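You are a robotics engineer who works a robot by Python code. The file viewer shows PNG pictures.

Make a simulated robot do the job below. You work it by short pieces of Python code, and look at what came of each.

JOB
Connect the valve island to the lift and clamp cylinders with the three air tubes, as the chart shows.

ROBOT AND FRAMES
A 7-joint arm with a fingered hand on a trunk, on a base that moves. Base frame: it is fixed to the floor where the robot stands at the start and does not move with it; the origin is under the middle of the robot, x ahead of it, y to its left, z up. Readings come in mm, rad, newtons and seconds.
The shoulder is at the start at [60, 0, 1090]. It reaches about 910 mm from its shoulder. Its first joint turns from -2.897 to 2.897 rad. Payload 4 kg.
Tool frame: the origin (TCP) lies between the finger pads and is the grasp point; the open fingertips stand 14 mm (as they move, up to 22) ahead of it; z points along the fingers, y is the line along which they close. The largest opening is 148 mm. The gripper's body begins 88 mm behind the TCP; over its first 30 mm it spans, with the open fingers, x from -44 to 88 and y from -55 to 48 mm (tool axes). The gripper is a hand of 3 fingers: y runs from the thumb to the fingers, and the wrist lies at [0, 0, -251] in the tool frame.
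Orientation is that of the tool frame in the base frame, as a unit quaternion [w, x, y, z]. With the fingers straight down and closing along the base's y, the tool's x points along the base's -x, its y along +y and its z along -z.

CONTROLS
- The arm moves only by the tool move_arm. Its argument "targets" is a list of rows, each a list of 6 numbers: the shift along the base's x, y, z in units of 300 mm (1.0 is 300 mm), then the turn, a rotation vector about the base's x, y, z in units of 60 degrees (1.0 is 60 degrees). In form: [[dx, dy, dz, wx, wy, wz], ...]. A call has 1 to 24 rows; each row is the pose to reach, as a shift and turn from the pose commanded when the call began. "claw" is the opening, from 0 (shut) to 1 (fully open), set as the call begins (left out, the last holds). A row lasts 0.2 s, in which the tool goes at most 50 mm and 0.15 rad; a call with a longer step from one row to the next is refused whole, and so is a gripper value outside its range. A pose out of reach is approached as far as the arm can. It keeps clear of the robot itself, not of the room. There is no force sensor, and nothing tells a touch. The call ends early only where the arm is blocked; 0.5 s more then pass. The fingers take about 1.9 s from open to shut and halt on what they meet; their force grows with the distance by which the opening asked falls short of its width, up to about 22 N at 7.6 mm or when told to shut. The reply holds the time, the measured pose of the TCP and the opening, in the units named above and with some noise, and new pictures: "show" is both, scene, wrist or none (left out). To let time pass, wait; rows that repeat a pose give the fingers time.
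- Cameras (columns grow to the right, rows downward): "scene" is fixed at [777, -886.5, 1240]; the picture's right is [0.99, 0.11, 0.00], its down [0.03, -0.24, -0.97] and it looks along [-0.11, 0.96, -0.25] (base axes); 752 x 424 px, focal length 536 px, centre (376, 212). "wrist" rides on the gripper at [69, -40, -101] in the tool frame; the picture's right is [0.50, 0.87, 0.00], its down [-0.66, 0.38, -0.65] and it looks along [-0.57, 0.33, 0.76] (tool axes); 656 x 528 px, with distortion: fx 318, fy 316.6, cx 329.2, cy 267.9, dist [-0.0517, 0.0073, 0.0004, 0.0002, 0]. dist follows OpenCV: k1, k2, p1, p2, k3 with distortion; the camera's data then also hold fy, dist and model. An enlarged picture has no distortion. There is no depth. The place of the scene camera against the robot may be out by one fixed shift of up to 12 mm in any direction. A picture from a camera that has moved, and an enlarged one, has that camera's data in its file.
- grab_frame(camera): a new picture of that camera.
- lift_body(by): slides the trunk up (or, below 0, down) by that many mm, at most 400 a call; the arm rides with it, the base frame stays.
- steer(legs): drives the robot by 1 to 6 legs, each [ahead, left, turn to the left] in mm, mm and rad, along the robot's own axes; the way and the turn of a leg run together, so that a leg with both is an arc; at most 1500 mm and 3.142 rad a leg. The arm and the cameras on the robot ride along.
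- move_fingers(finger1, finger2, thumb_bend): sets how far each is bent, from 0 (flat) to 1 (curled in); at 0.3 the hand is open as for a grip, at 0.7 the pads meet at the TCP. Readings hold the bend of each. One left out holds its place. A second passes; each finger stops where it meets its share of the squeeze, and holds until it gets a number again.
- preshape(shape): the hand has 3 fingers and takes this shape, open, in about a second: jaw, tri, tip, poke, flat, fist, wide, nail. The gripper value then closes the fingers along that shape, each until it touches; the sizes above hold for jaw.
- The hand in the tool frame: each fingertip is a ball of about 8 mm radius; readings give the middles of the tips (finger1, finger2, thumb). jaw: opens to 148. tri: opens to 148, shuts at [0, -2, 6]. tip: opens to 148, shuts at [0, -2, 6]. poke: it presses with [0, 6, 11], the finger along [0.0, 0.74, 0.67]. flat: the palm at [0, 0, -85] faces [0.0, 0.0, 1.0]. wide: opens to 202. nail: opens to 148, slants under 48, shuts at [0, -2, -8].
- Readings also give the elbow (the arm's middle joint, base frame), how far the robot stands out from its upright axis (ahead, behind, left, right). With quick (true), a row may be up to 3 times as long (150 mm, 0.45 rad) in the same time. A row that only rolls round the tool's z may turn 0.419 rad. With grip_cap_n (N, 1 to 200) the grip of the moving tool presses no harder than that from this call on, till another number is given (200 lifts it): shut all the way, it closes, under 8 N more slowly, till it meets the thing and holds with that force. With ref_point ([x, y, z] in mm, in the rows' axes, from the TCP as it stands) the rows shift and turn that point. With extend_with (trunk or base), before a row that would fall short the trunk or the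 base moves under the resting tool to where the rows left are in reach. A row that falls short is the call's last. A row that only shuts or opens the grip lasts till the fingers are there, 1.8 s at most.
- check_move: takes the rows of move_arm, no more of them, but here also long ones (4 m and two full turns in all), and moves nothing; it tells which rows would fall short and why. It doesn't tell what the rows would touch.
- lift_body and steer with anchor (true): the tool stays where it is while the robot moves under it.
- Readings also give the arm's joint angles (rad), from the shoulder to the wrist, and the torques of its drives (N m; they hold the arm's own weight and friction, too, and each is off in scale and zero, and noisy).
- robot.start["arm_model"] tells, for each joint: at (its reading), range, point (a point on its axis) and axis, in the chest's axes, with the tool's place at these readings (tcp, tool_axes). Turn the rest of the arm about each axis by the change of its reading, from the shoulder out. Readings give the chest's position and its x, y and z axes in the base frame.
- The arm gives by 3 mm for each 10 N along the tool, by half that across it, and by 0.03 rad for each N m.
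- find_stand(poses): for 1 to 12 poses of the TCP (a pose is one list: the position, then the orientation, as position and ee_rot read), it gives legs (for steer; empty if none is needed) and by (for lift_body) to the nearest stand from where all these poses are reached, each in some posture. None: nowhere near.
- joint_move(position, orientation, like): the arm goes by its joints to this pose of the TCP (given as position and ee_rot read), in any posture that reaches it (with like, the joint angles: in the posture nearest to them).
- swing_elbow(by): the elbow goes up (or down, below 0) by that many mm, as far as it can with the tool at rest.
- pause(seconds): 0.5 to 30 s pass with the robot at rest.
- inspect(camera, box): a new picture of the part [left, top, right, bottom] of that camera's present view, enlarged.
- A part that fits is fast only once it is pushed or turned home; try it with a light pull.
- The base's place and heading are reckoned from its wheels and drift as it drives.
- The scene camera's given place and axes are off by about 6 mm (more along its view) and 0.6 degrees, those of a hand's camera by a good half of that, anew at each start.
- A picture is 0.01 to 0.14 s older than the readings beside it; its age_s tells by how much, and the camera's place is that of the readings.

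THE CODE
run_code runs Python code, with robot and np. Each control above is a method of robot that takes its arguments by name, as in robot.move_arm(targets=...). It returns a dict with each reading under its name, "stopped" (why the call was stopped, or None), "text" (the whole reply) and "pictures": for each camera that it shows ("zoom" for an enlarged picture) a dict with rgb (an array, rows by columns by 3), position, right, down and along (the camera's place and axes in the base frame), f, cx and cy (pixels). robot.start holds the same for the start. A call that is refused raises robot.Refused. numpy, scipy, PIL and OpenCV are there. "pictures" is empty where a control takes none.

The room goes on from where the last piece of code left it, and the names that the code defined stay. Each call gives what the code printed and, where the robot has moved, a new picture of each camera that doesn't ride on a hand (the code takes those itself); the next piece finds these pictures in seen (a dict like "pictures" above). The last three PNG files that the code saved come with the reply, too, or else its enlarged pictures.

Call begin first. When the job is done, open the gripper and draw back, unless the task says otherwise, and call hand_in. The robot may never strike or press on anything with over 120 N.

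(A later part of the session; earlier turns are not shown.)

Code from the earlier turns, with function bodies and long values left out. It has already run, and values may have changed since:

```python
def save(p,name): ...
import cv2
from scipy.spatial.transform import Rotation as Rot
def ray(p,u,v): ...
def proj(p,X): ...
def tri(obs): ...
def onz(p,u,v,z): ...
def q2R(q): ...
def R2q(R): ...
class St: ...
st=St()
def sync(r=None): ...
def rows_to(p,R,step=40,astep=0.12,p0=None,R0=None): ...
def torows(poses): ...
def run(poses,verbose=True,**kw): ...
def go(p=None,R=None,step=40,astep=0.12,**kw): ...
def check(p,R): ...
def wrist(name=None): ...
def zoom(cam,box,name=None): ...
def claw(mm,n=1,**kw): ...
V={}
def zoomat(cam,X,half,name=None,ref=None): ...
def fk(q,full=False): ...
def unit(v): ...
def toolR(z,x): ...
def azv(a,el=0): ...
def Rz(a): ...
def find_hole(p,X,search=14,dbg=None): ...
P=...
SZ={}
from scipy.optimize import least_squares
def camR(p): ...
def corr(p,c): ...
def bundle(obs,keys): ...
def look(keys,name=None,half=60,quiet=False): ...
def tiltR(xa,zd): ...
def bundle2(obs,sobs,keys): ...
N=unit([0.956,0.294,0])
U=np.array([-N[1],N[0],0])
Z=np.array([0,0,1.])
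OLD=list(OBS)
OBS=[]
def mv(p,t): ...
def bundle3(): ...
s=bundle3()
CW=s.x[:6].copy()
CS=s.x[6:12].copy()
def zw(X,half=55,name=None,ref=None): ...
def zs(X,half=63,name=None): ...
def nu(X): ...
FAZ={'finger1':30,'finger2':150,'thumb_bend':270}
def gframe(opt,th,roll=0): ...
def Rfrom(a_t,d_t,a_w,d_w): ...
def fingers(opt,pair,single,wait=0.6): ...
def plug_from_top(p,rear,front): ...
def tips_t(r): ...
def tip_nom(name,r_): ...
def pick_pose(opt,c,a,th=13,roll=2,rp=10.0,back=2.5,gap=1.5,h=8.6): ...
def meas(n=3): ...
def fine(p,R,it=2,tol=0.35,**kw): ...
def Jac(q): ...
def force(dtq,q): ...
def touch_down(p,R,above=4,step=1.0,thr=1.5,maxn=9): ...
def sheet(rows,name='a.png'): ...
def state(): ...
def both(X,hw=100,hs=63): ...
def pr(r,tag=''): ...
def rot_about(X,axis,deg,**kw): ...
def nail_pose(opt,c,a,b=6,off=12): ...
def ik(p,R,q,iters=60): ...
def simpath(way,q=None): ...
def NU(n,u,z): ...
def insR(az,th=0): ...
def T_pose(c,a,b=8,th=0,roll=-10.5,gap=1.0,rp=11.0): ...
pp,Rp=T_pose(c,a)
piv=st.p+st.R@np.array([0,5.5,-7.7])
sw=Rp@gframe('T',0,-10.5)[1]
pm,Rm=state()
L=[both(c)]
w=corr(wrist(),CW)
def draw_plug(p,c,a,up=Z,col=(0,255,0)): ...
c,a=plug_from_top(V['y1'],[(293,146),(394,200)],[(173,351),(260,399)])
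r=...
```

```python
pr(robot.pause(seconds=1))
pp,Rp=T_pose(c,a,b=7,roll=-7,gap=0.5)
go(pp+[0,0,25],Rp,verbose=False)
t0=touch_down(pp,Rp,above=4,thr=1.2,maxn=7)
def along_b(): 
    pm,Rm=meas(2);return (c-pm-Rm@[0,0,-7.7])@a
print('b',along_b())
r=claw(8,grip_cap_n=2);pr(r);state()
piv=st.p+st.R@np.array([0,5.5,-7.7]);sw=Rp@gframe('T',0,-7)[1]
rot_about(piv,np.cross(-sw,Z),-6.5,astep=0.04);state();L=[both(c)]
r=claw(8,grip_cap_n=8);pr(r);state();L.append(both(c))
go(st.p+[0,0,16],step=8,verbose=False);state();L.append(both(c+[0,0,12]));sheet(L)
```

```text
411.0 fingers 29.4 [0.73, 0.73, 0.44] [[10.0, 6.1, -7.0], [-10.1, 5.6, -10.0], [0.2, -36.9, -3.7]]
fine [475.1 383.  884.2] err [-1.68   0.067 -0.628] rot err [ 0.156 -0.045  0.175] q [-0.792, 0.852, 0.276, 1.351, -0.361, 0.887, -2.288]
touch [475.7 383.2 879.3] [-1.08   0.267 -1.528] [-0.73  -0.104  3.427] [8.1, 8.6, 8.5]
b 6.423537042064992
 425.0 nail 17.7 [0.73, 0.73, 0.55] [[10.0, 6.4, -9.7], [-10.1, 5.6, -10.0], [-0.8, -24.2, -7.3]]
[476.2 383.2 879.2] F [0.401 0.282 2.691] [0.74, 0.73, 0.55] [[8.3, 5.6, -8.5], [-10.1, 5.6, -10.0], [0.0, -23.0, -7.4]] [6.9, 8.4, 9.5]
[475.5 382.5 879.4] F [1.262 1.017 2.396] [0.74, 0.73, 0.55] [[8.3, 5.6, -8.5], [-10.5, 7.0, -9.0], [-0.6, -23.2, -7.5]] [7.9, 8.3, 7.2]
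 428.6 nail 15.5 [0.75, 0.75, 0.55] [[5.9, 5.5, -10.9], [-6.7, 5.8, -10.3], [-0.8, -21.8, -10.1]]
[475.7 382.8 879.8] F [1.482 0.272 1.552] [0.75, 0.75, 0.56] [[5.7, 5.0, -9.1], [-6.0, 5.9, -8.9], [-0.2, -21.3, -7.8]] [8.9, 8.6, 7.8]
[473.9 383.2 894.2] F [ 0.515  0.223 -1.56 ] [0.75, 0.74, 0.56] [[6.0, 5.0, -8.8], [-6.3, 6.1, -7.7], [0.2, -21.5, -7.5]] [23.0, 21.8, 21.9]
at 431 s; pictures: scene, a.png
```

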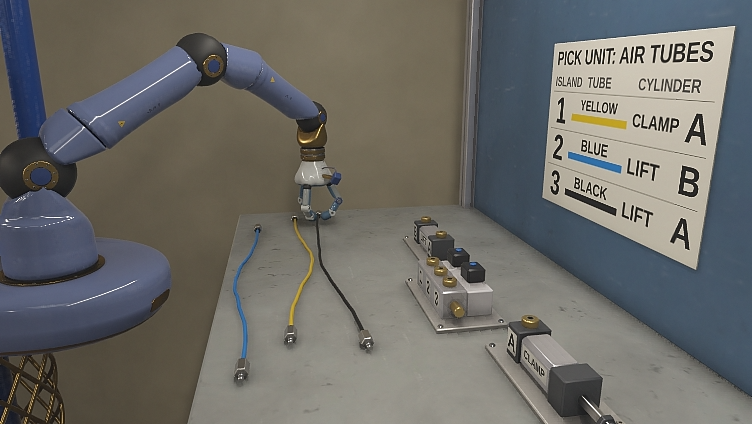

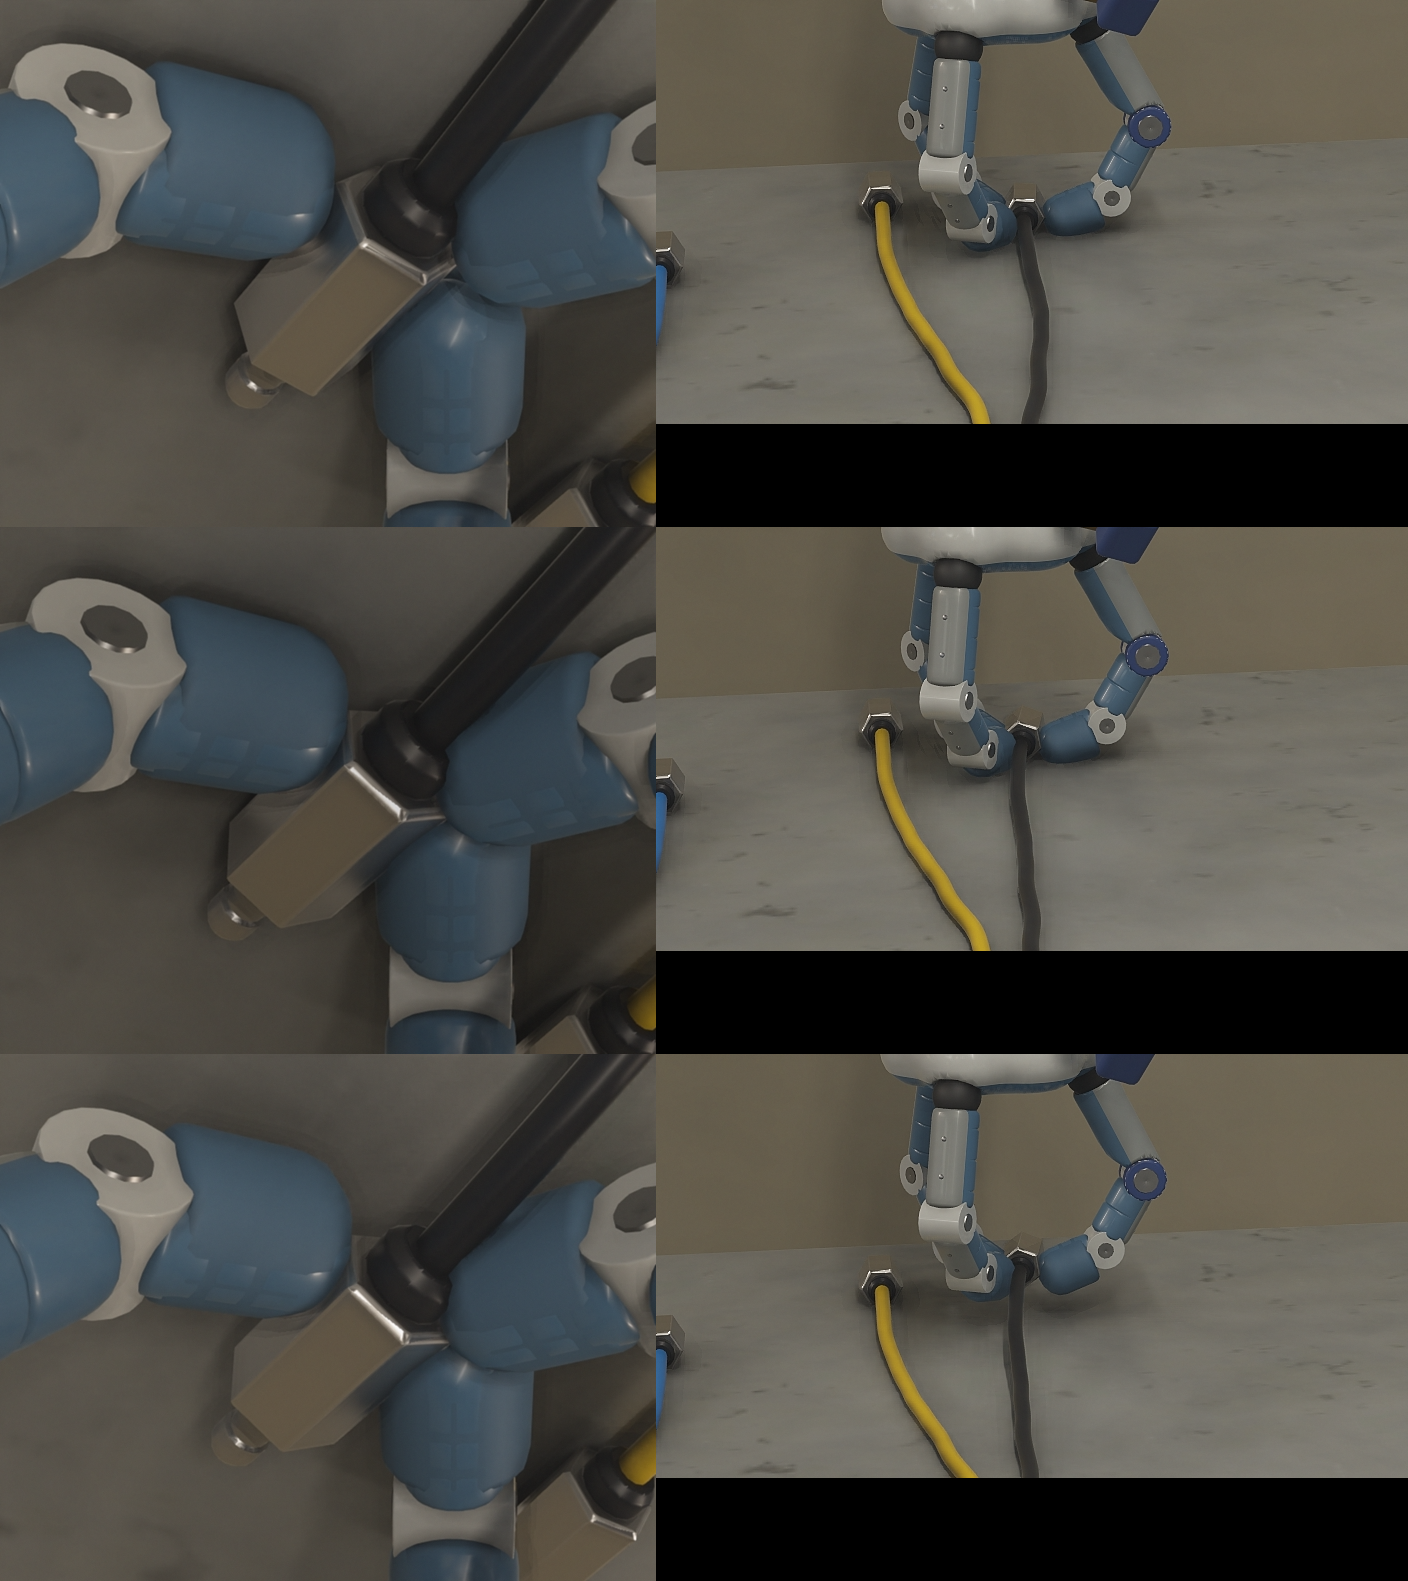

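```python
def inhand(half=85): 
    w=corr(wrist(),CW);return zw(st.p+st.R@np.array([-8,-9,-8]),half,None,w)
I0=inhand()
go(st.p+[0,0,50]-U*20,step=10,verbose=False);I1=inhand()
go(NU(590,100,1010),insR(-85,60),step=20,astep=0.06);I2=inhand();S2=zs(st.p,130)
go(NU(610,-50,1040),insR(-80,25),step=20,astep=0.06);I3=inhand();S3=zs(st.p,130);state()
sheet([[I0,I1],[I2,I3],[S2,S3]])
```

```text
t 435.3 pos [533.7, 268.1, 1010.8] err [-0.841 -0.91   0.8  ] ea 0.003 open 10.2 q [-0.824, 0.834, 0.185, 1.051, -0.567, 1.581, -2.477]
t 438.0 pos [596.3, 131.7, 1040.6] err [-1.449  0.184  0.6  ] ea 0.007 open 10.2 q [-0.888, 0.808, -0.059, 1.356, -0.972, 1.585, -2.475]
[ 596.4  131.6 1040.4] F [-0.722  2.451 -0.944] [0.75, 0.74, 0.56] [[6.0, 5.0, -8.8], [-6.8, 5.3, -7.8], [0.2, -21.5, -7.5]] [169.6, 157.6, 163.6]
at 440 s; pictures: scene, a.png
```

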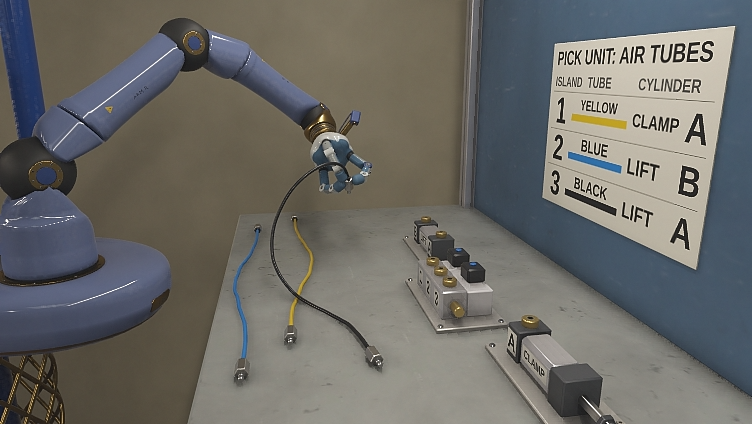

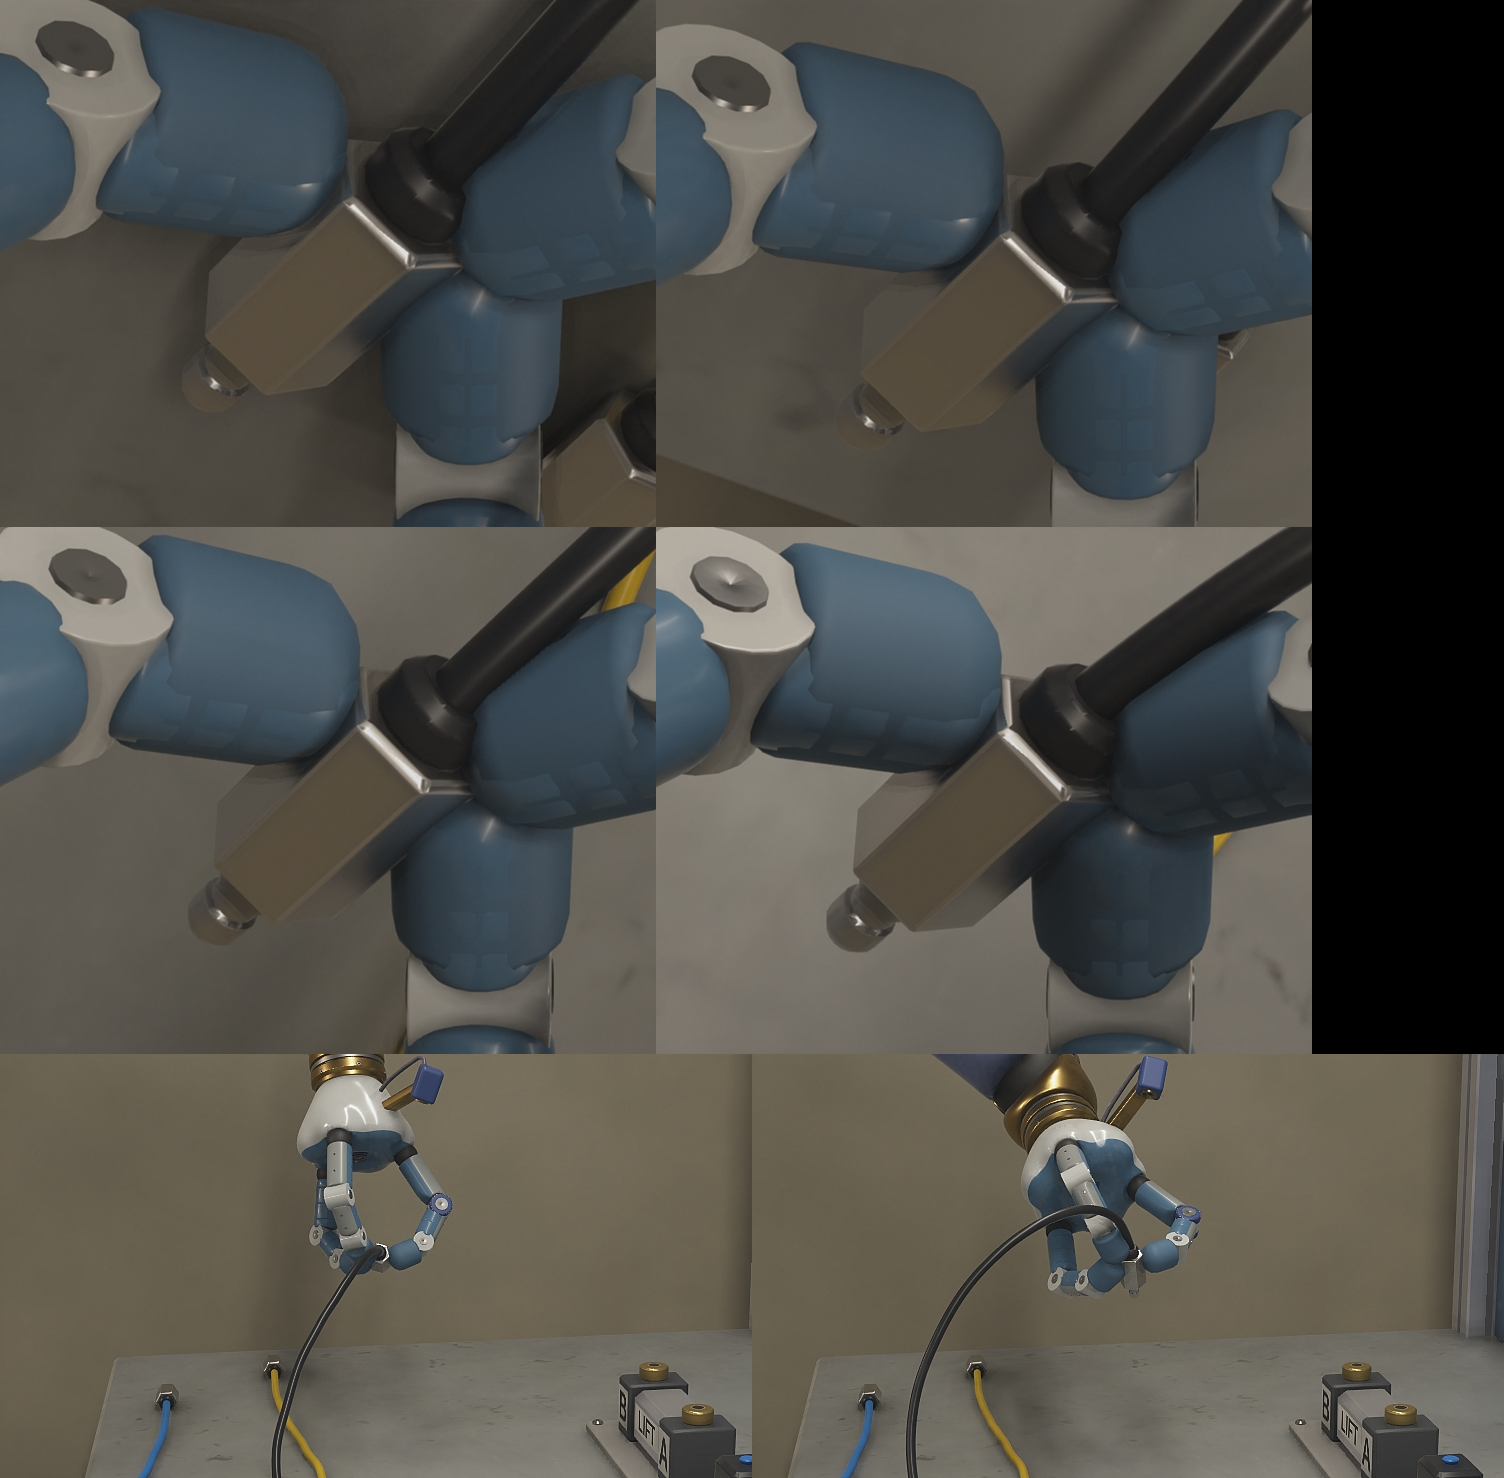

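```python
def scene():
    return corr(robot.grab_frame(camera='scene')['pictures']['scene'],CS)
L=[]
go(NU(620,-120,1020),insR(-80,50),step=15,astep=0.06);L.append(scene())
go(NU(630,-220,1020),insR(-80,50),step=15,astep=0.06);L.append(scene())
sheet([L,[inhand(),wrist()]])
```

```text
t 442.0 pos [627.0, 67.3, 1020.3] err [-0.883 -0.247  0.3  ] ea 0.005 open 10.2 q [-0.581, 0.611, 0.035, 1.492, -0.756, 1.253, -2.684]
t 444.0 pos [665.5, -25.5, 1020.3] err [-1.336 -0.405  0.3  ] ea 0.006 open 10.2 q [-0.414, 0.579, -0.005, 1.548, -0.792, 1.11, -2.808]
at 444 s; pictures: scene, a.png
```

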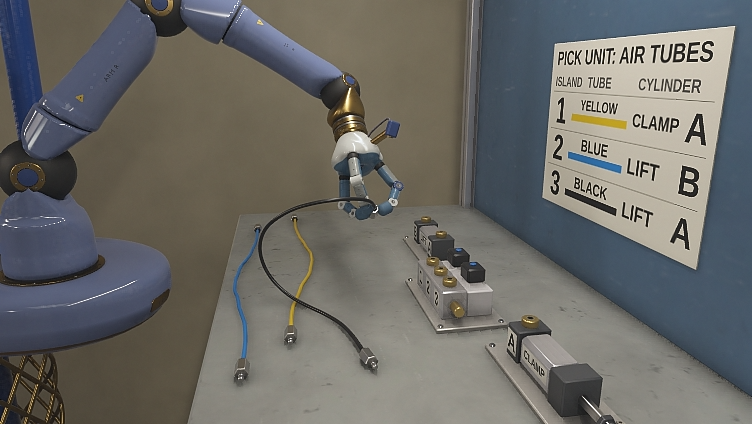

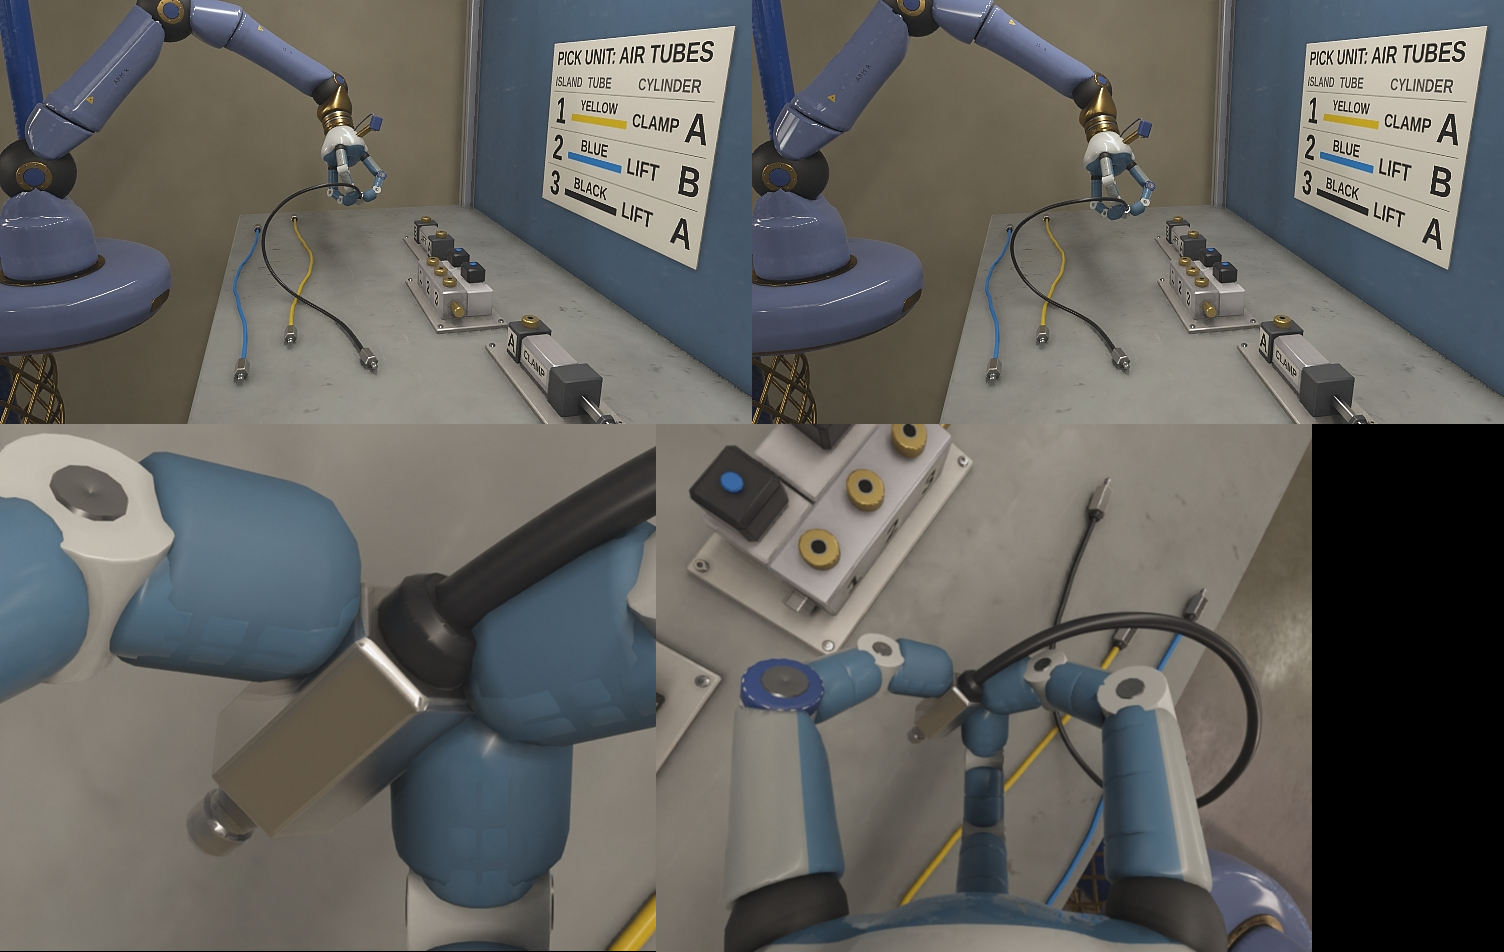

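```python
L=[]
go(NU(660,-330,1050),insR(-75,20),step=15,astep=0.06);L.append(scene())
go(P['3']+[0,0,95],insR(-50,0),step=15,astep=0.06);L.append(scene());pm,Rm=state()
Iw=inhand(70);Is=zs(st.p+st.R@np.array([-8,-9,-8]))
save(Iw,'b.png');save(Is,'c.png')
sheet([L,[wrist()]])
```

```text
t 446.2 pos [726.8, -122.4, 1050.6] err [-1.045 -0.983  0.6  ] ea 0.007 open 10.2 q [-0.534, 0.7, -0.286, 1.634, -1.323, 1.031, -2.494]
t 448.9 pos [796.6, -106.2, 1038.9] err [-0.479  0.126 -0.128] ea 0.003 open 10.2 q [-0.581, 0.88, -0.449, 1.754, -2.101, 0.972, -1.836]
[ 796.6  -106.4  1038.95] F [ 2.1    3.273 -1.572] [0.75, 0.74, 0.56] [[6.0, 5.0, -8.8], [-6.8, 5.3, -7.8], [0.2, -21.5, -7.5]] [165.0, 152.2, 159.2]
at 450 s; pictures: scene, b.png, c.png, a.png
```

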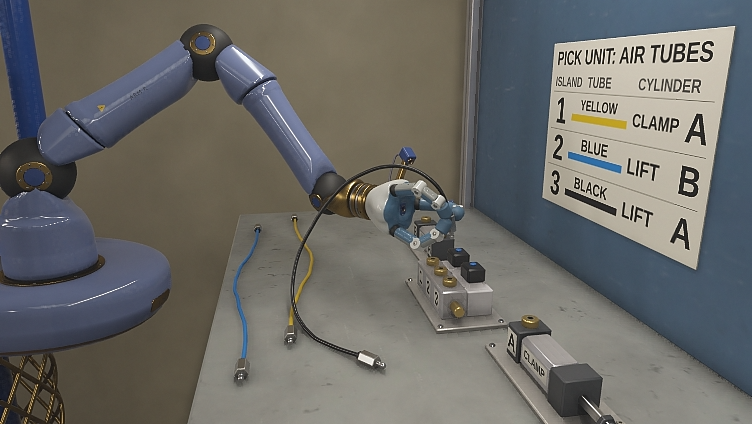

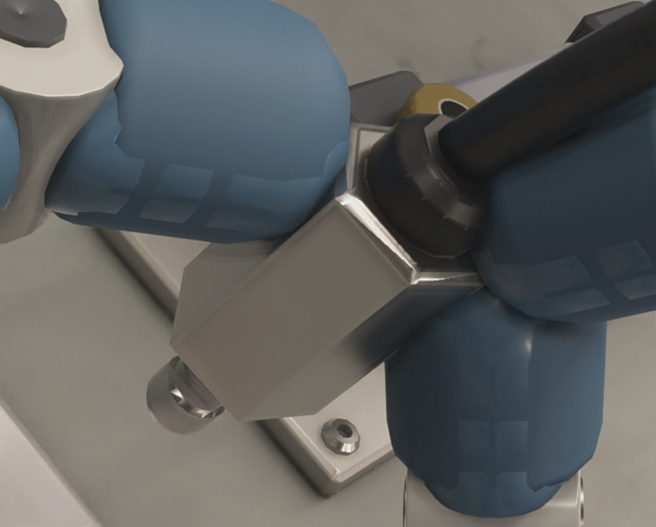

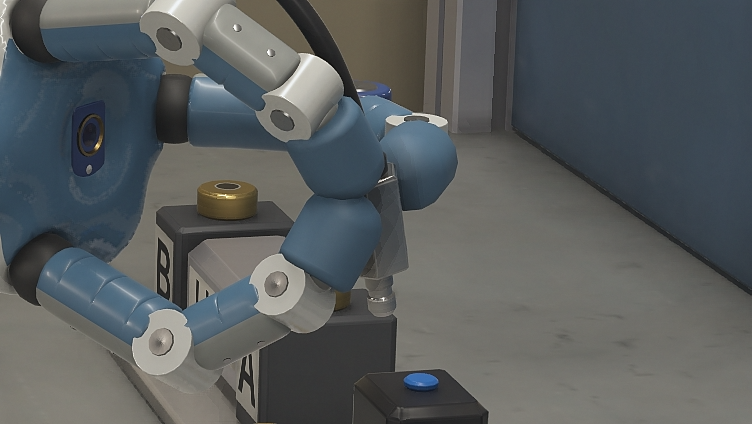

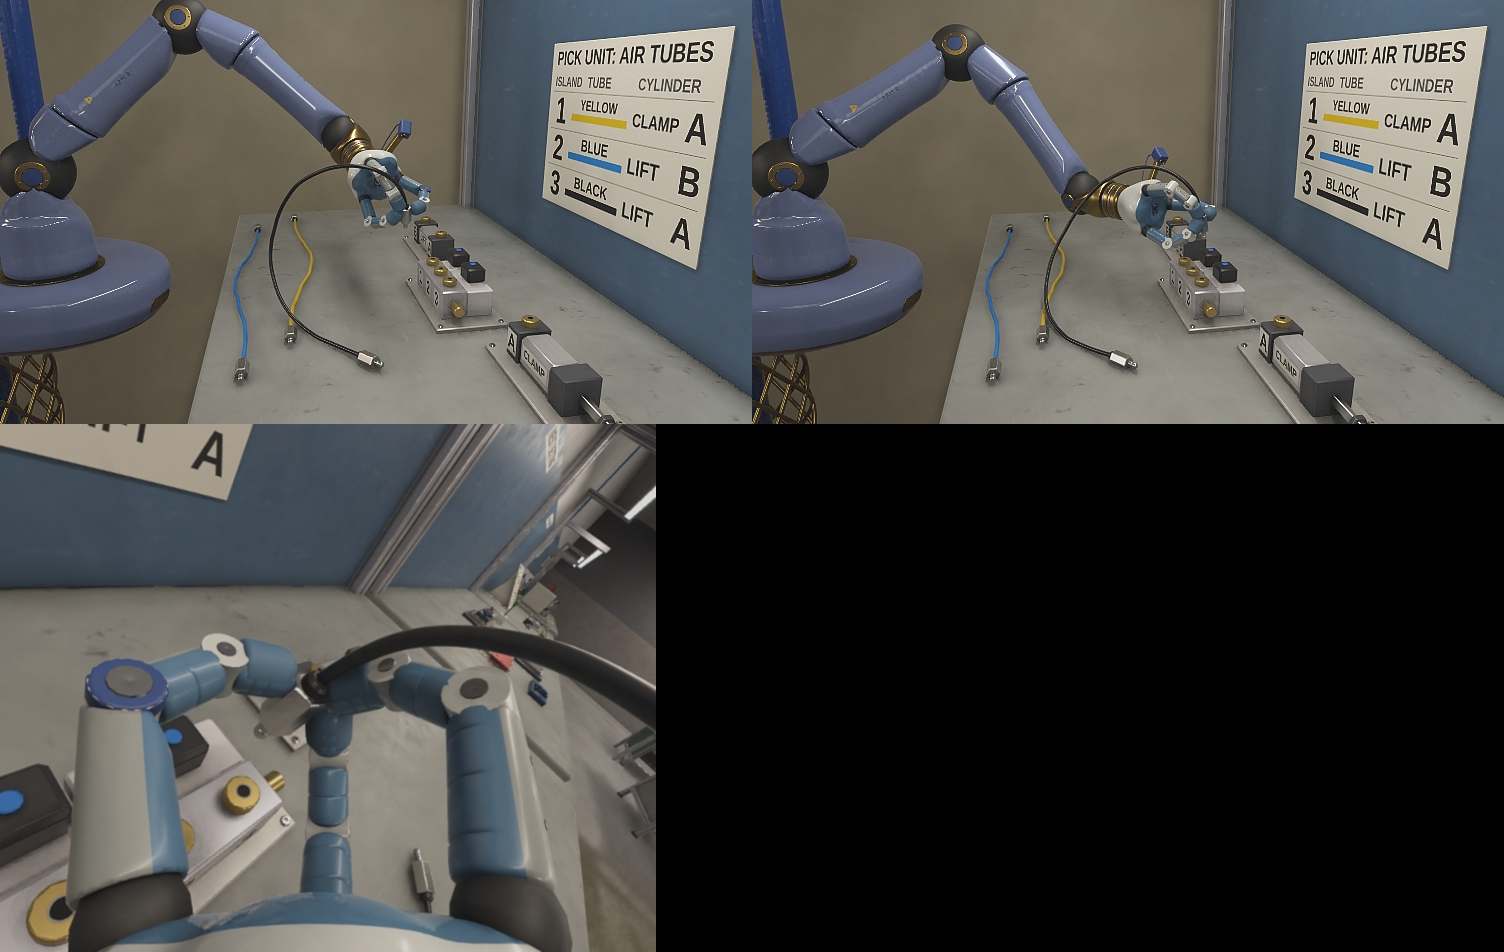

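```python
HL=12.4;HR=9.1
def hexpt(i,e): t=np.radians(60*i);return np.array([HR*np.cos(t),HR*np.sin(t),HL*e])  # plug frame: z = stem direction
def model_lines():
    H=[[hexpt(i,e) for i in range(7)] for e in(-1,1)]
    L_=[H[0],H[1]]+[[H[0][i],H[1][i]] for i in range(6)]
    t=np.linspace(0,2*np.pi,30)
    for z_,r_ in [(HL+4.8,3.45),(HL+8.3,3.45),(HL+12.5,3.45),(HL+13.9,2.4)]: L_.append(np.c_[r_*np.cos(t),r_*np.sin(t),0*t+z_])
    return L_
def overlay(p,c_,Rp_,col=(0,255,0),up=1,extra=None):
    im=cv2.resize(p['rgb'],None,fx=up,fy=up,interpolation=cv2.INTER_CUBIC) if up!=1 else p['rgb'].copy()
    for l in model_lines():
        cv2.polylines(im,[(((proj(p,np.array(l)@Rp_.T+c_)+.5)*up-.5)*16).round().astype(np.int32)],False,col,1,cv2.LINE_AA,4)
    if extra is not None:
        for l in extra: cv2.polylines(im,[(((proj(p,l)+.5)*up-.5)*16).round().astype(np.int32)],False,(255,0,0),1,cv2.LINE_AA,4)
    return im
def fit_plug(obs,c0,R0,prior=None):
    def res(x):
        R=R0@Rot.from_rotvec(x[3:]).as_matrix();o=[]
        for p,X,uv,*wt in obs:
            Xw=c0+x[:3]+R@X;o.append((proj(p,Xw)[0]-uv)*((Xw-p['position'])@p['along'])/p['f']*(wt[0] if wt else 1))
        return np.concatenate(o)
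    s_=least_squares(res,np.zeros(6),x_scale=[1,1,1,.05,.05,.05],loss='soft_l1',f_scale=0.4)
    print('res',s_.fun.round(2));return c0+s_.x[:3],R0@Rot.from_rotvec(s_.x[3:]).as_matrix()
def plug_guess(pm,Rm):
    # plug frame: z stem (-x tool), y = up at pick (-z tool); corner 0 on the pair side, 1,2 top, 3 thumb side
    zt=np.array([-1.,0,0]);yt=np.array([0,0,-1.]);Rt=np.stack([np.cross(yt,zt),yt,zt],1)
    return pm+Rm@np.array([-8,-9,-8.]),Rm@Rt
def tool_of(w):
    # tool pose implied by a corrected wrist picture
    Rc=camR(w);return w['position']-Rc@RCT.T@PCT,Rc@RCT.T
w0=robot.start
Rn=np.stack([[0.5,0.8660254,0],unit([-0.6547,0.378,-0.6547]),unit([-0.567,0.3273,0.756])],1);Uu,_,Vt=np.linalg.svd(Rn);Rn=Uu@Vt
ds=[];rs=[]
for i in range(6):
    w=wrist();r=robot.pause(seconds=0.5);R_=q2R(r['ee_rot']);ds.append(R_.T@(w['position']-r['position']));rs.append(R_.T@camR(w))
print(np.array(ds),Rot.from_matrix(Rn.T@Rot.from_matrix(rs).mean().as_matrix()).as_rotvec())
PCT=np.mean(ds,0)+Rn@CW[:3];RCT=Rn@Rot.from_rotvec(CW[3:]).as_matrix()
c0,R0=plug_guess(pm,Rm);print(Rm.T@R0)
ob=[(Iw,hexpt(2,-1),(344,194)),(Iw,hexpt(1,-1),(416,281)),(Iw,hexpt(2,1),(171,346)),(Iw,hexpt(1,1),(240,420)),(Iw,hexpt(3,1),(186,267)),(Iw,hexpt(3,-1),(352,124)),(Iw,hexpt(0,1),(315,415))]
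pc,pR=fit_plug(ob,c0,R0);print('wrist only',Rm.T@(pc-pm),Rm.T@pR[:,2],pc+pR[:,2]*26.3,proj(Is,pc+pR[:,2]*26.3))
sheet([[overlay(Iw,pc,pR),overlay(Is,pc,pR,up=2)[200:800,450:1050]]])
```

```text
[[  69.866  -39.176 -100.584]
 [  69.745  -39.46  -100.556]
 [  69.959  -39.217 -100.503]
 [  69.745  -39.107 -100.695]
 [  69.959  -39.217 -100.503]
 [  69.866  -39.448 -100.478]] [ 0.001  0.    -0.   ]
[[ 0.  0. -1.]
 [ 1.  0. -0.]
 [-0. -1.  0.]]
res [-0.02  0.15  0.09  0.05  0.12 -0.19 -0.06  0.05  0.07  0.18 -0.1  -0.28 -0.11  0.01]
wrist only [-9.093 -8.642 -7.745] [-0.976 -0.21   0.054] [ 798.932  -91.    1004.21 ] [[383.492 310.64 ]]
at 453 s; pictures: scene, a.png
```

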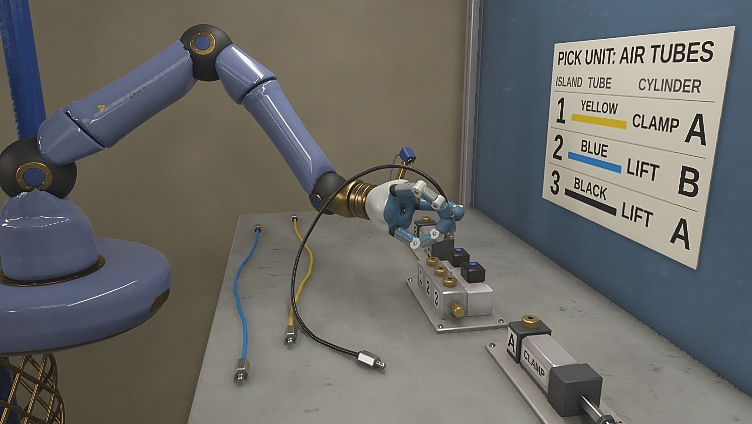

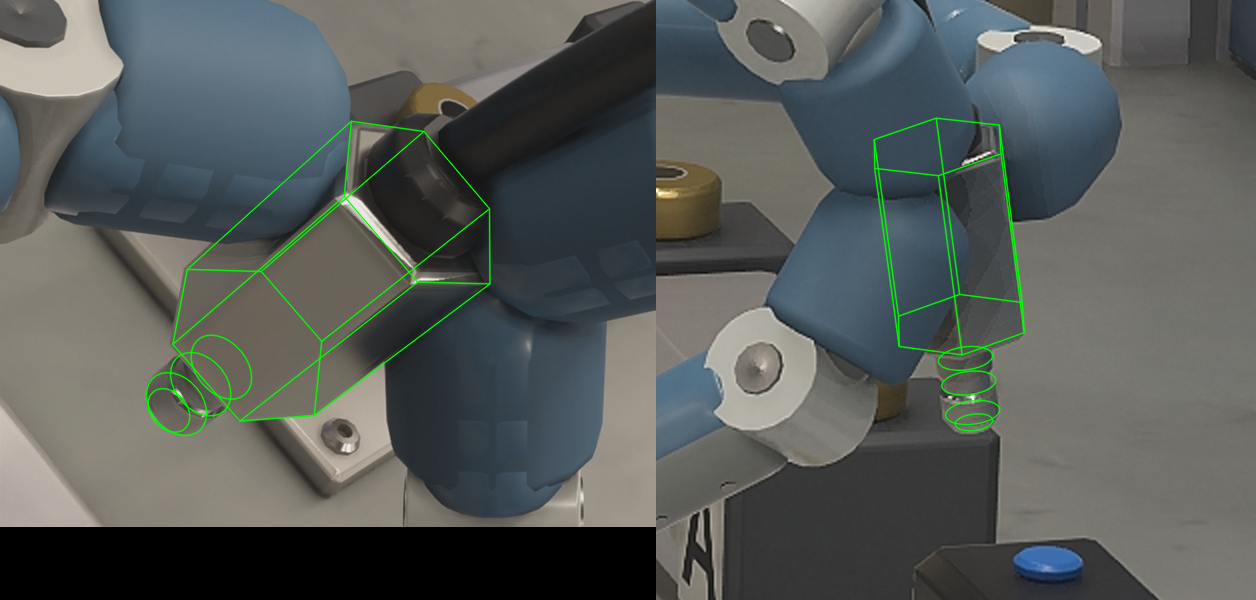

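```python
T_OLD=s.x[12:15].copy()
def topview(p,X,z,half=45,sc=4):
    g=(np.arange(2*half*sc)+.5)/sc-half
    uu,nn=np.meshgrid(-g,-g)   # up = +n, left = +u
    Wp=X[None]+nn.reshape(-1,1)*N+uu.reshape(-1,1)*U;Wp[:,2]=z
    uv=proj(p,Wp).astype(np.float32).reshape(len(g),len(g),2)
    im=cv2.remap(p['rgb'],uv[...,0],uv[...,1],cv2.INTER_LINEAR)
    for k in range(-40,41,10):
        for j in range(-40,41,10): cv2.circle(im,((half+k)*sc,(half+j)*sc),2 if k==0 or j==0 else 1,(255,0,0),-1)
    return im
rows=[]
for k in ['3','cA','lA','lB']:
    ps=[corr(o[0],CW) for o in OBS if o[1]==k]+[mv(corr(o[0],CW),T_OLD) for o in OLD if o[1]==k]
    ps.sort(key=lambda p:-unit(p['position']-P[k])[2])
    rows.append([topview(p,P[k],935.5) for p in (ps[:2]+[ps[-1]])]+[topview(corr(SZ[k],CS),P[k],935.5)])
sheet(rows)
```

```text
at 453 s; pictures: a.png
```

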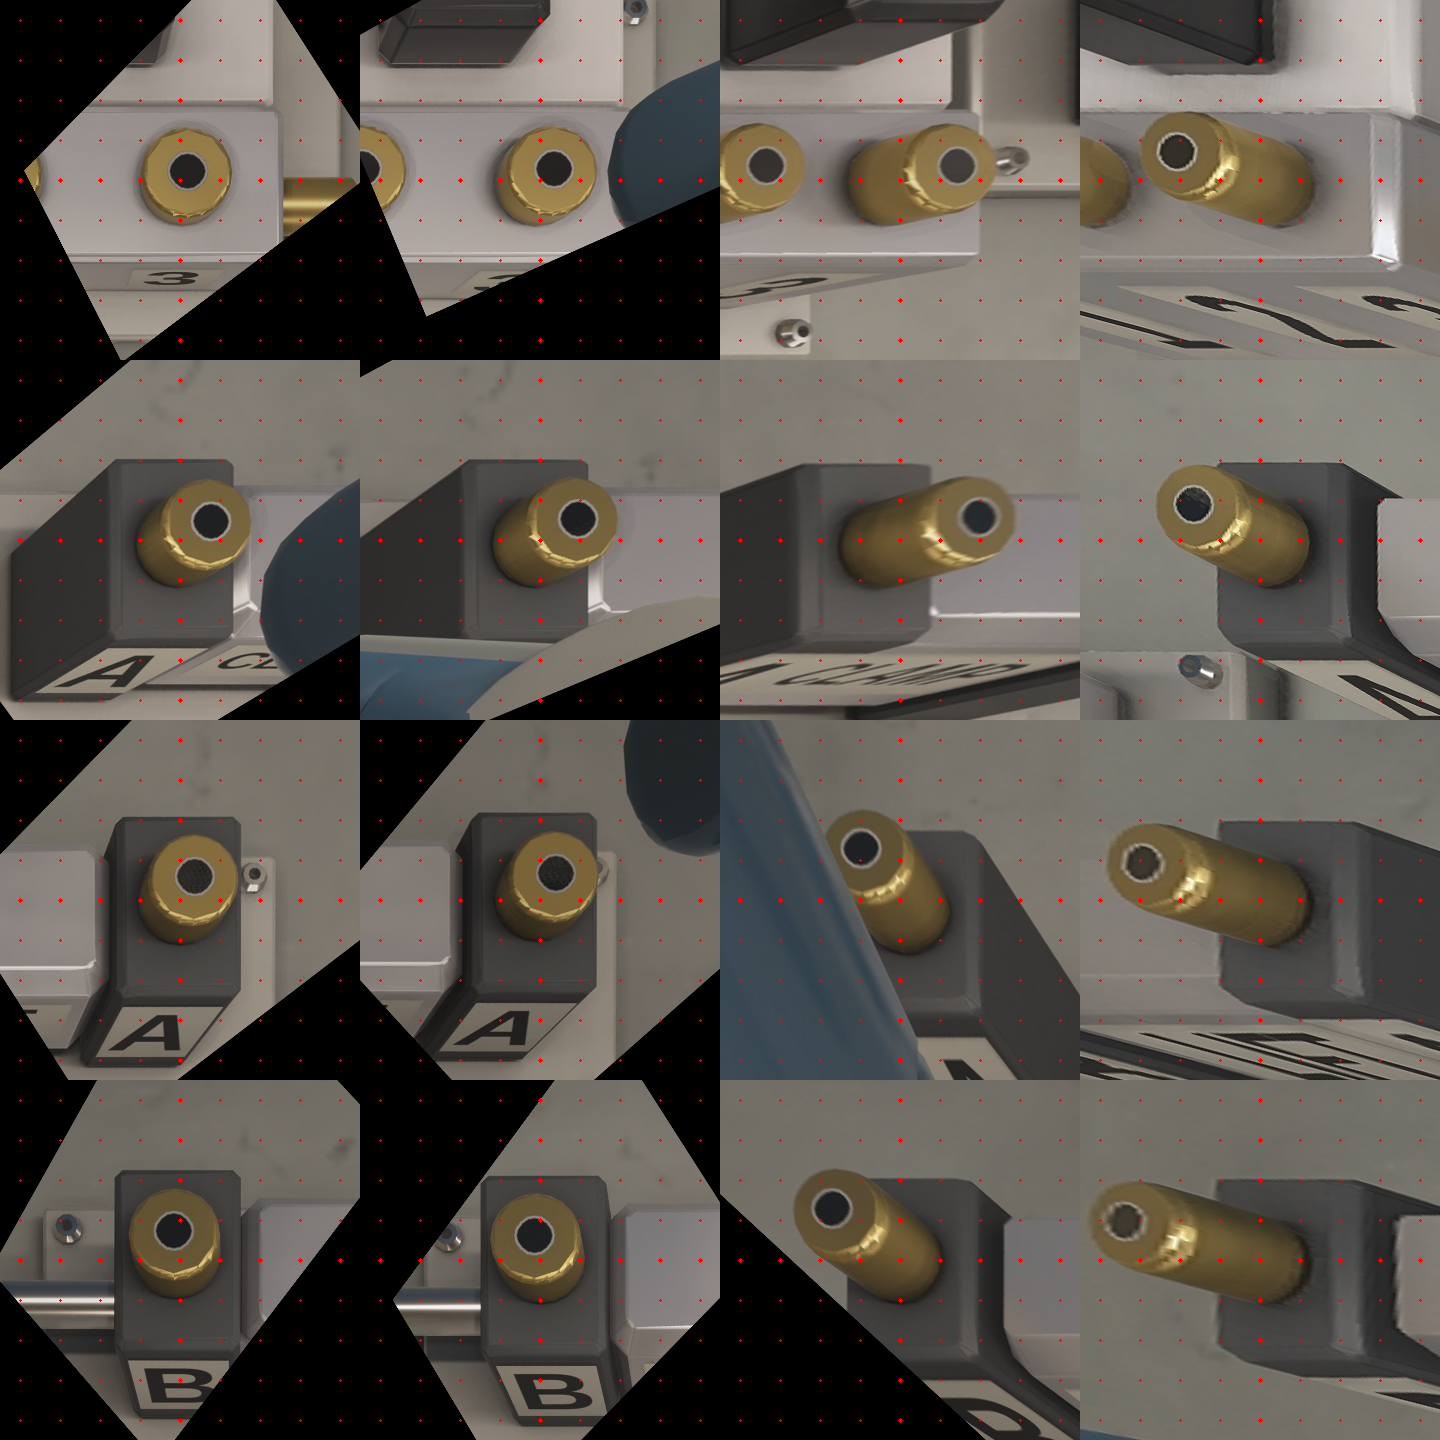

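```python
def finger_pts(name,tip,psi=75):
    e=azv(FAZ[name]);r_=tip@e;z_=tip[2]
    dj=np.array([r_+21*np.sin(np.radians(psi)),z_-21*np.cos(np.radians(psi))]);b=np.array([40,-88.])
    d=np.linalg.norm(dj-b);l1,l2=51.5,34.5;x=(d*d+l1*l1-l2*l2)/(2*d);h=np.sqrt(max(l1*l1-x*x,0));ex=(dj-b)/d;ey=np.array([ex[1],-ex[0]])
    mj=b+ex*x+ey*h
    return [e*q[0]+Z*q[1] for q in ([r_,z_],dj,mj,b)]
def hand_spheres(tips):
    S=[];lab=[]
    bases=[]
    for nme,t in zip(['finger1','finger2','thumb_bend'],tips):
        ps=finger_pts(nme,np.array(t));bases.append(ps[3])
        for i,rad in enumerate((8,8.5,9.5)):
            for f in np.linspace(0,1,7): S.append(np.r_[ps[i]*(1-f)+ps[i+1]*f,rad]);lab.append(nme[:7]+'.%d'%i)
    for i in range(3):
        for f in np.linspace(0,1,6):
            for zz,k in((-98,.95),(-115,.85)): q=(bases[i]*(1-f)+bases[(i+1)%3]*f)*k;S.append([q[0],q[1],zz,15]);lab.append('palm')
    for zz,rad in((-140,34),(-170,33),(-200,33),(-230,38),(-251,45)): S.append([0,0,zz,rad]);lab.append('wrist')
    S.append([72,-42,-106,17]);lab.append('cam')
    return np.array(S),lab
def box(k,n0,n1,u0,u1,z1,name): o=nu(P[k]);return (np.array([o[0]+n0,o[1]+u0,800]),np.array([o[0]+n1,o[1]+u1,z1]),name)
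BOX=[box('3',-18,18,-26,118,934.5,'manif'),box('3',18,75,-24,116,932,'valves'),box('3',31,60,7,39,955.5,'sol2'),box('3',31,60,78,112,955.5,'sol1'),box('3',-42,85,-50,142,889,'plate'),box('3',-7,7,-50,-26,918,'silencer'),
 box('cA',-22,22,-15,15,934.5,'capcA'),box('cA',-19,19,-100,-15,931.5,'barrelC'),box('cA',-22,22,-130,-95,934.5,'capcB'),
 box('lA',-22,22,-15,15,934.5,'caplA'),box('lA',-19,19,15,100,931.5,'barrelL'),box('lB',-22,22,-15,15,934.5,'caplB'),box('lB',-9,9,15,90,920,'rod'),box('3',-2000,2000,-2000,2000,880,'table')]
DONE=[]
def clearance(p,R,tips,top=3):
    S,lab=hand_spheres(tips);W=S[:,:3]@R.T+p;Wn=np.c_[W@N,W@U,W[:,2]];out=[]
    for lo,hi,nme in BOX:
        q=np.maximum(lo-Wn,Wn-hi);d=np.linalg.norm(np.maximum(q,0),axis=1)+np.minimum(q.max(1),0)-S[:,3];i=d.argmin();out.append((round(float(d[i]),1),nme,lab[i]))
    for k in P:
        zt=P[k][2]+(70 if k in DONE else 0);q=np.c_[np.linalg.norm(W[:,:2]-P[k][:2],axis=1)-10.5,W[:,2]-zt]
        d=np.linalg.norm(np.maximum(q,0),axis=1)+np.minimum(q.max(1),0)-S[:,3];i=d.argmin();out.append((round(float(d[i]),1),'port'+k,lab[i]))
    return sorted(out)[:top]
def set_grip(pc,pR,w):
    tp,tR=tool_of(w);st.gc=tR.T@(pc-tp);st.gR=tR.T@pR;st.ga=st.gR[:,2];print('grip centre',st.gc,'axis',st.ga)
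def ins_pose(k,az,h):
    # h: height of the stem tip above the port top (-13.9 = seated)
    R=Rfrom(st.ga,Z,-Z,azv(17.1+az));return P[k]+Z*(h+26.3)-R@st.gc,R
set_grip(pc,pR,Iw)
for az in range(-70,31,10): print(az,clearance(*ins_pose('3',az,-13.9),st.tips,4))
im=Is['rgb'].copy();S,lab=hand_spheres(st.tips)
for q in S:
    X=pm+Rm@q[:3];uv=proj(Is,X)[0];cv2.circle(im,(int(uv[0]),int(uv[1])),int(q[3]*Is['f']/((X-Is['position'])@Is['along'])),(0,255,0),1)
sheet([[im]])
```

```text
grip centre [-9.209 -8.618 -7.81 ] axis [-0.976 -0.211  0.054]
-70 [(-7.1, 'sol2', 'thumb_b.1'), (1.2, 'port1', 'palm'), (4.9, 'port3', 'finger2.0'), (5.1, 'sol1', 'thumb_b.2')]
-60 [(-5.4, 'sol2', 'thumb_b.1'), (4.9, 'port3', 'finger2.0'), (5.3, 'manif', 'finger2.1'), (6.4, 'port1', 'palm')]
-50 [(0.0, 'sol2', 'thumb_b.1'), (4.5, 'manif', 'finger2.1'), (4.9, 'port3', 'finger2.0'), (7.5, 'port2', 'thumb_b.2')]
-40 [(3.6, 'manif', 'finger2.1'), (4.5, 'port2', 'thumb_b.1'), (4.7, 'sol2', 'thumb_b.1'), (4.9, 'port3', 'finger2.0')]
-30 [(1.8, 'manif', 'finger2.1'), (3.9, 'port2', 'thumb_b.1'), (4.9, 'port3', 'finger2.0'), (9.9, 'sol2', 'thumb_b.1')]
-20 [(0.4, 'manif', 'finger2.1'), (4.2, 'port2', 'thumb_b.1'), (4.9, 'port3', 'finger2.0'), (15.7, 'sol2', 'thumb_b.1')]
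-10 [(-1.7, 'manif', 'finger2.1'), (4.7, 'port2', 'thumb_b.1'), (4.9, 'port3', 'finger2.0'), (17.6, 'silencer', 'finger2.1')]
0 [(-0.4, 'manif', 'finger2.1'), (4.9, 'port3', 'finger2.0'), (5.8, 'port2', 'thumb_b.1'), (14.8, 'silencer', 'finger2.1')]
10 [(1.1, 'manif', 'finger2.1'), (4.9, 'port3', 'finger2.0'), (7.4, 'port2', 'thumb_b.1'), (11.2, 'silencer', 'finger2.1')]
20 [(1.4, 'manif', 'finger2.1'), (4.9, 'port3', 'finger2.0'), (5.1, 'silencer', 'finger2.2'), (10.4, 'port2', 'thumb_b.1')]
30 [(1.2, 'manif', 'finger2.1'), (2.5, 'silencer', 'finger2.2'), (4.9, 'port3', 'finger2.0'), (9.1, 'valves', 'finger2.1')]
at 453 s; pictures: a.png
```

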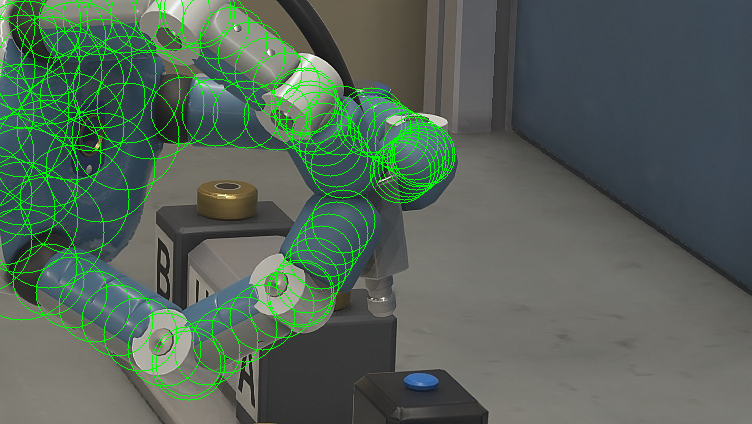

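```python
def plug_in(w):
    tp,tR=tool_of(w);return tp+tR@st.gc,tR@st.gR
def circ(X,r_): t=np.linspace(0,2*np.pi,40);return X+np.c_[r_*np.cos(t),r_*np.sin(t),0*t]
def view(k,name='a.png',half=62,ov=True):
    w=corr(wrist(),CW);pc,pR=plug_in(w)
    z=zw(pc+pR[:,2]*13,half,None,w);pc,pR=plug_in(z);tip=pc+pR[:,2]*26.3
    zs_=zs(P[k]+Z*15)
    h=find_hole(z,P[k],search=5);hs=find_hole(zs_,P[k],search=4)
    print('tip-port (n,u,z)',nu(tip-P[k]),'tilt(n,u) deg',np.degrees(nu(pR[:,2])[:2]))
    if h is not None: print('  hole by wrist',nu(onz(z,*h[0],P[k][2])-P[k]),'dia %.1f'%h[1])
    if hs is not None: print('  hole by scene',nu(onz(zs_,*hs[0],P[k][2])-P[k]))
    ex=[circ(P[k],3.9),circ(P[k],10.5)]
    u,v=(proj(zs_,P[k]+Z*15)[0]*2).astype(int);cr=lambda im:im[max(0,v-264):v+263,max(0,u-264):u+264]
    big=cv2.resize(zs_['rgb'],None,fx=2,fy=2,interpolation=cv2.INTER_CUBIC)
    sheet([[z['rgb'],cr(big)],[overlay(z,pc,pR,extra=ex),cr(overlay(zs_,pc,pR,up=2,extra=ex))]] if ov else [[z['rgb'],cr(big)]],name)
    st.z=z;st.zs=zs_;return z,zs_
K,AZ='3',-37
go(*ins_pose(K,AZ,45),step=15,astep=0.06)
fine(*ins_pose(K,AZ,12),step=10,it=1)
view(K);
```

```text
t 454.8 pos [802.2, -115.1, 1025.8] err [-0.55   0.171  0.086] ea 0.003 open 10.2 q [-0.52, 0.84, -0.503, 1.883, -2.559, 0.92, -1.724]
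fine [ 802.6 -115.1  991.9] err [-0.15   0.171 -0.814] rot err [-0.09   0.278  0.146] q [-0.506, 0.923, -0.483, 1.861, -2.548, 0.965, -1.689]
tip-port (n,u,z) [-1.578 -0.995 11.716] tilt(n,u) deg [-0.262 -0.077]
  hole by wrist [-0.709 -0.479  0.   ] dia 8.2
  hole by scene [0.091 0.026 0.   ]
at 458 s; pictures: scene, a.png
```

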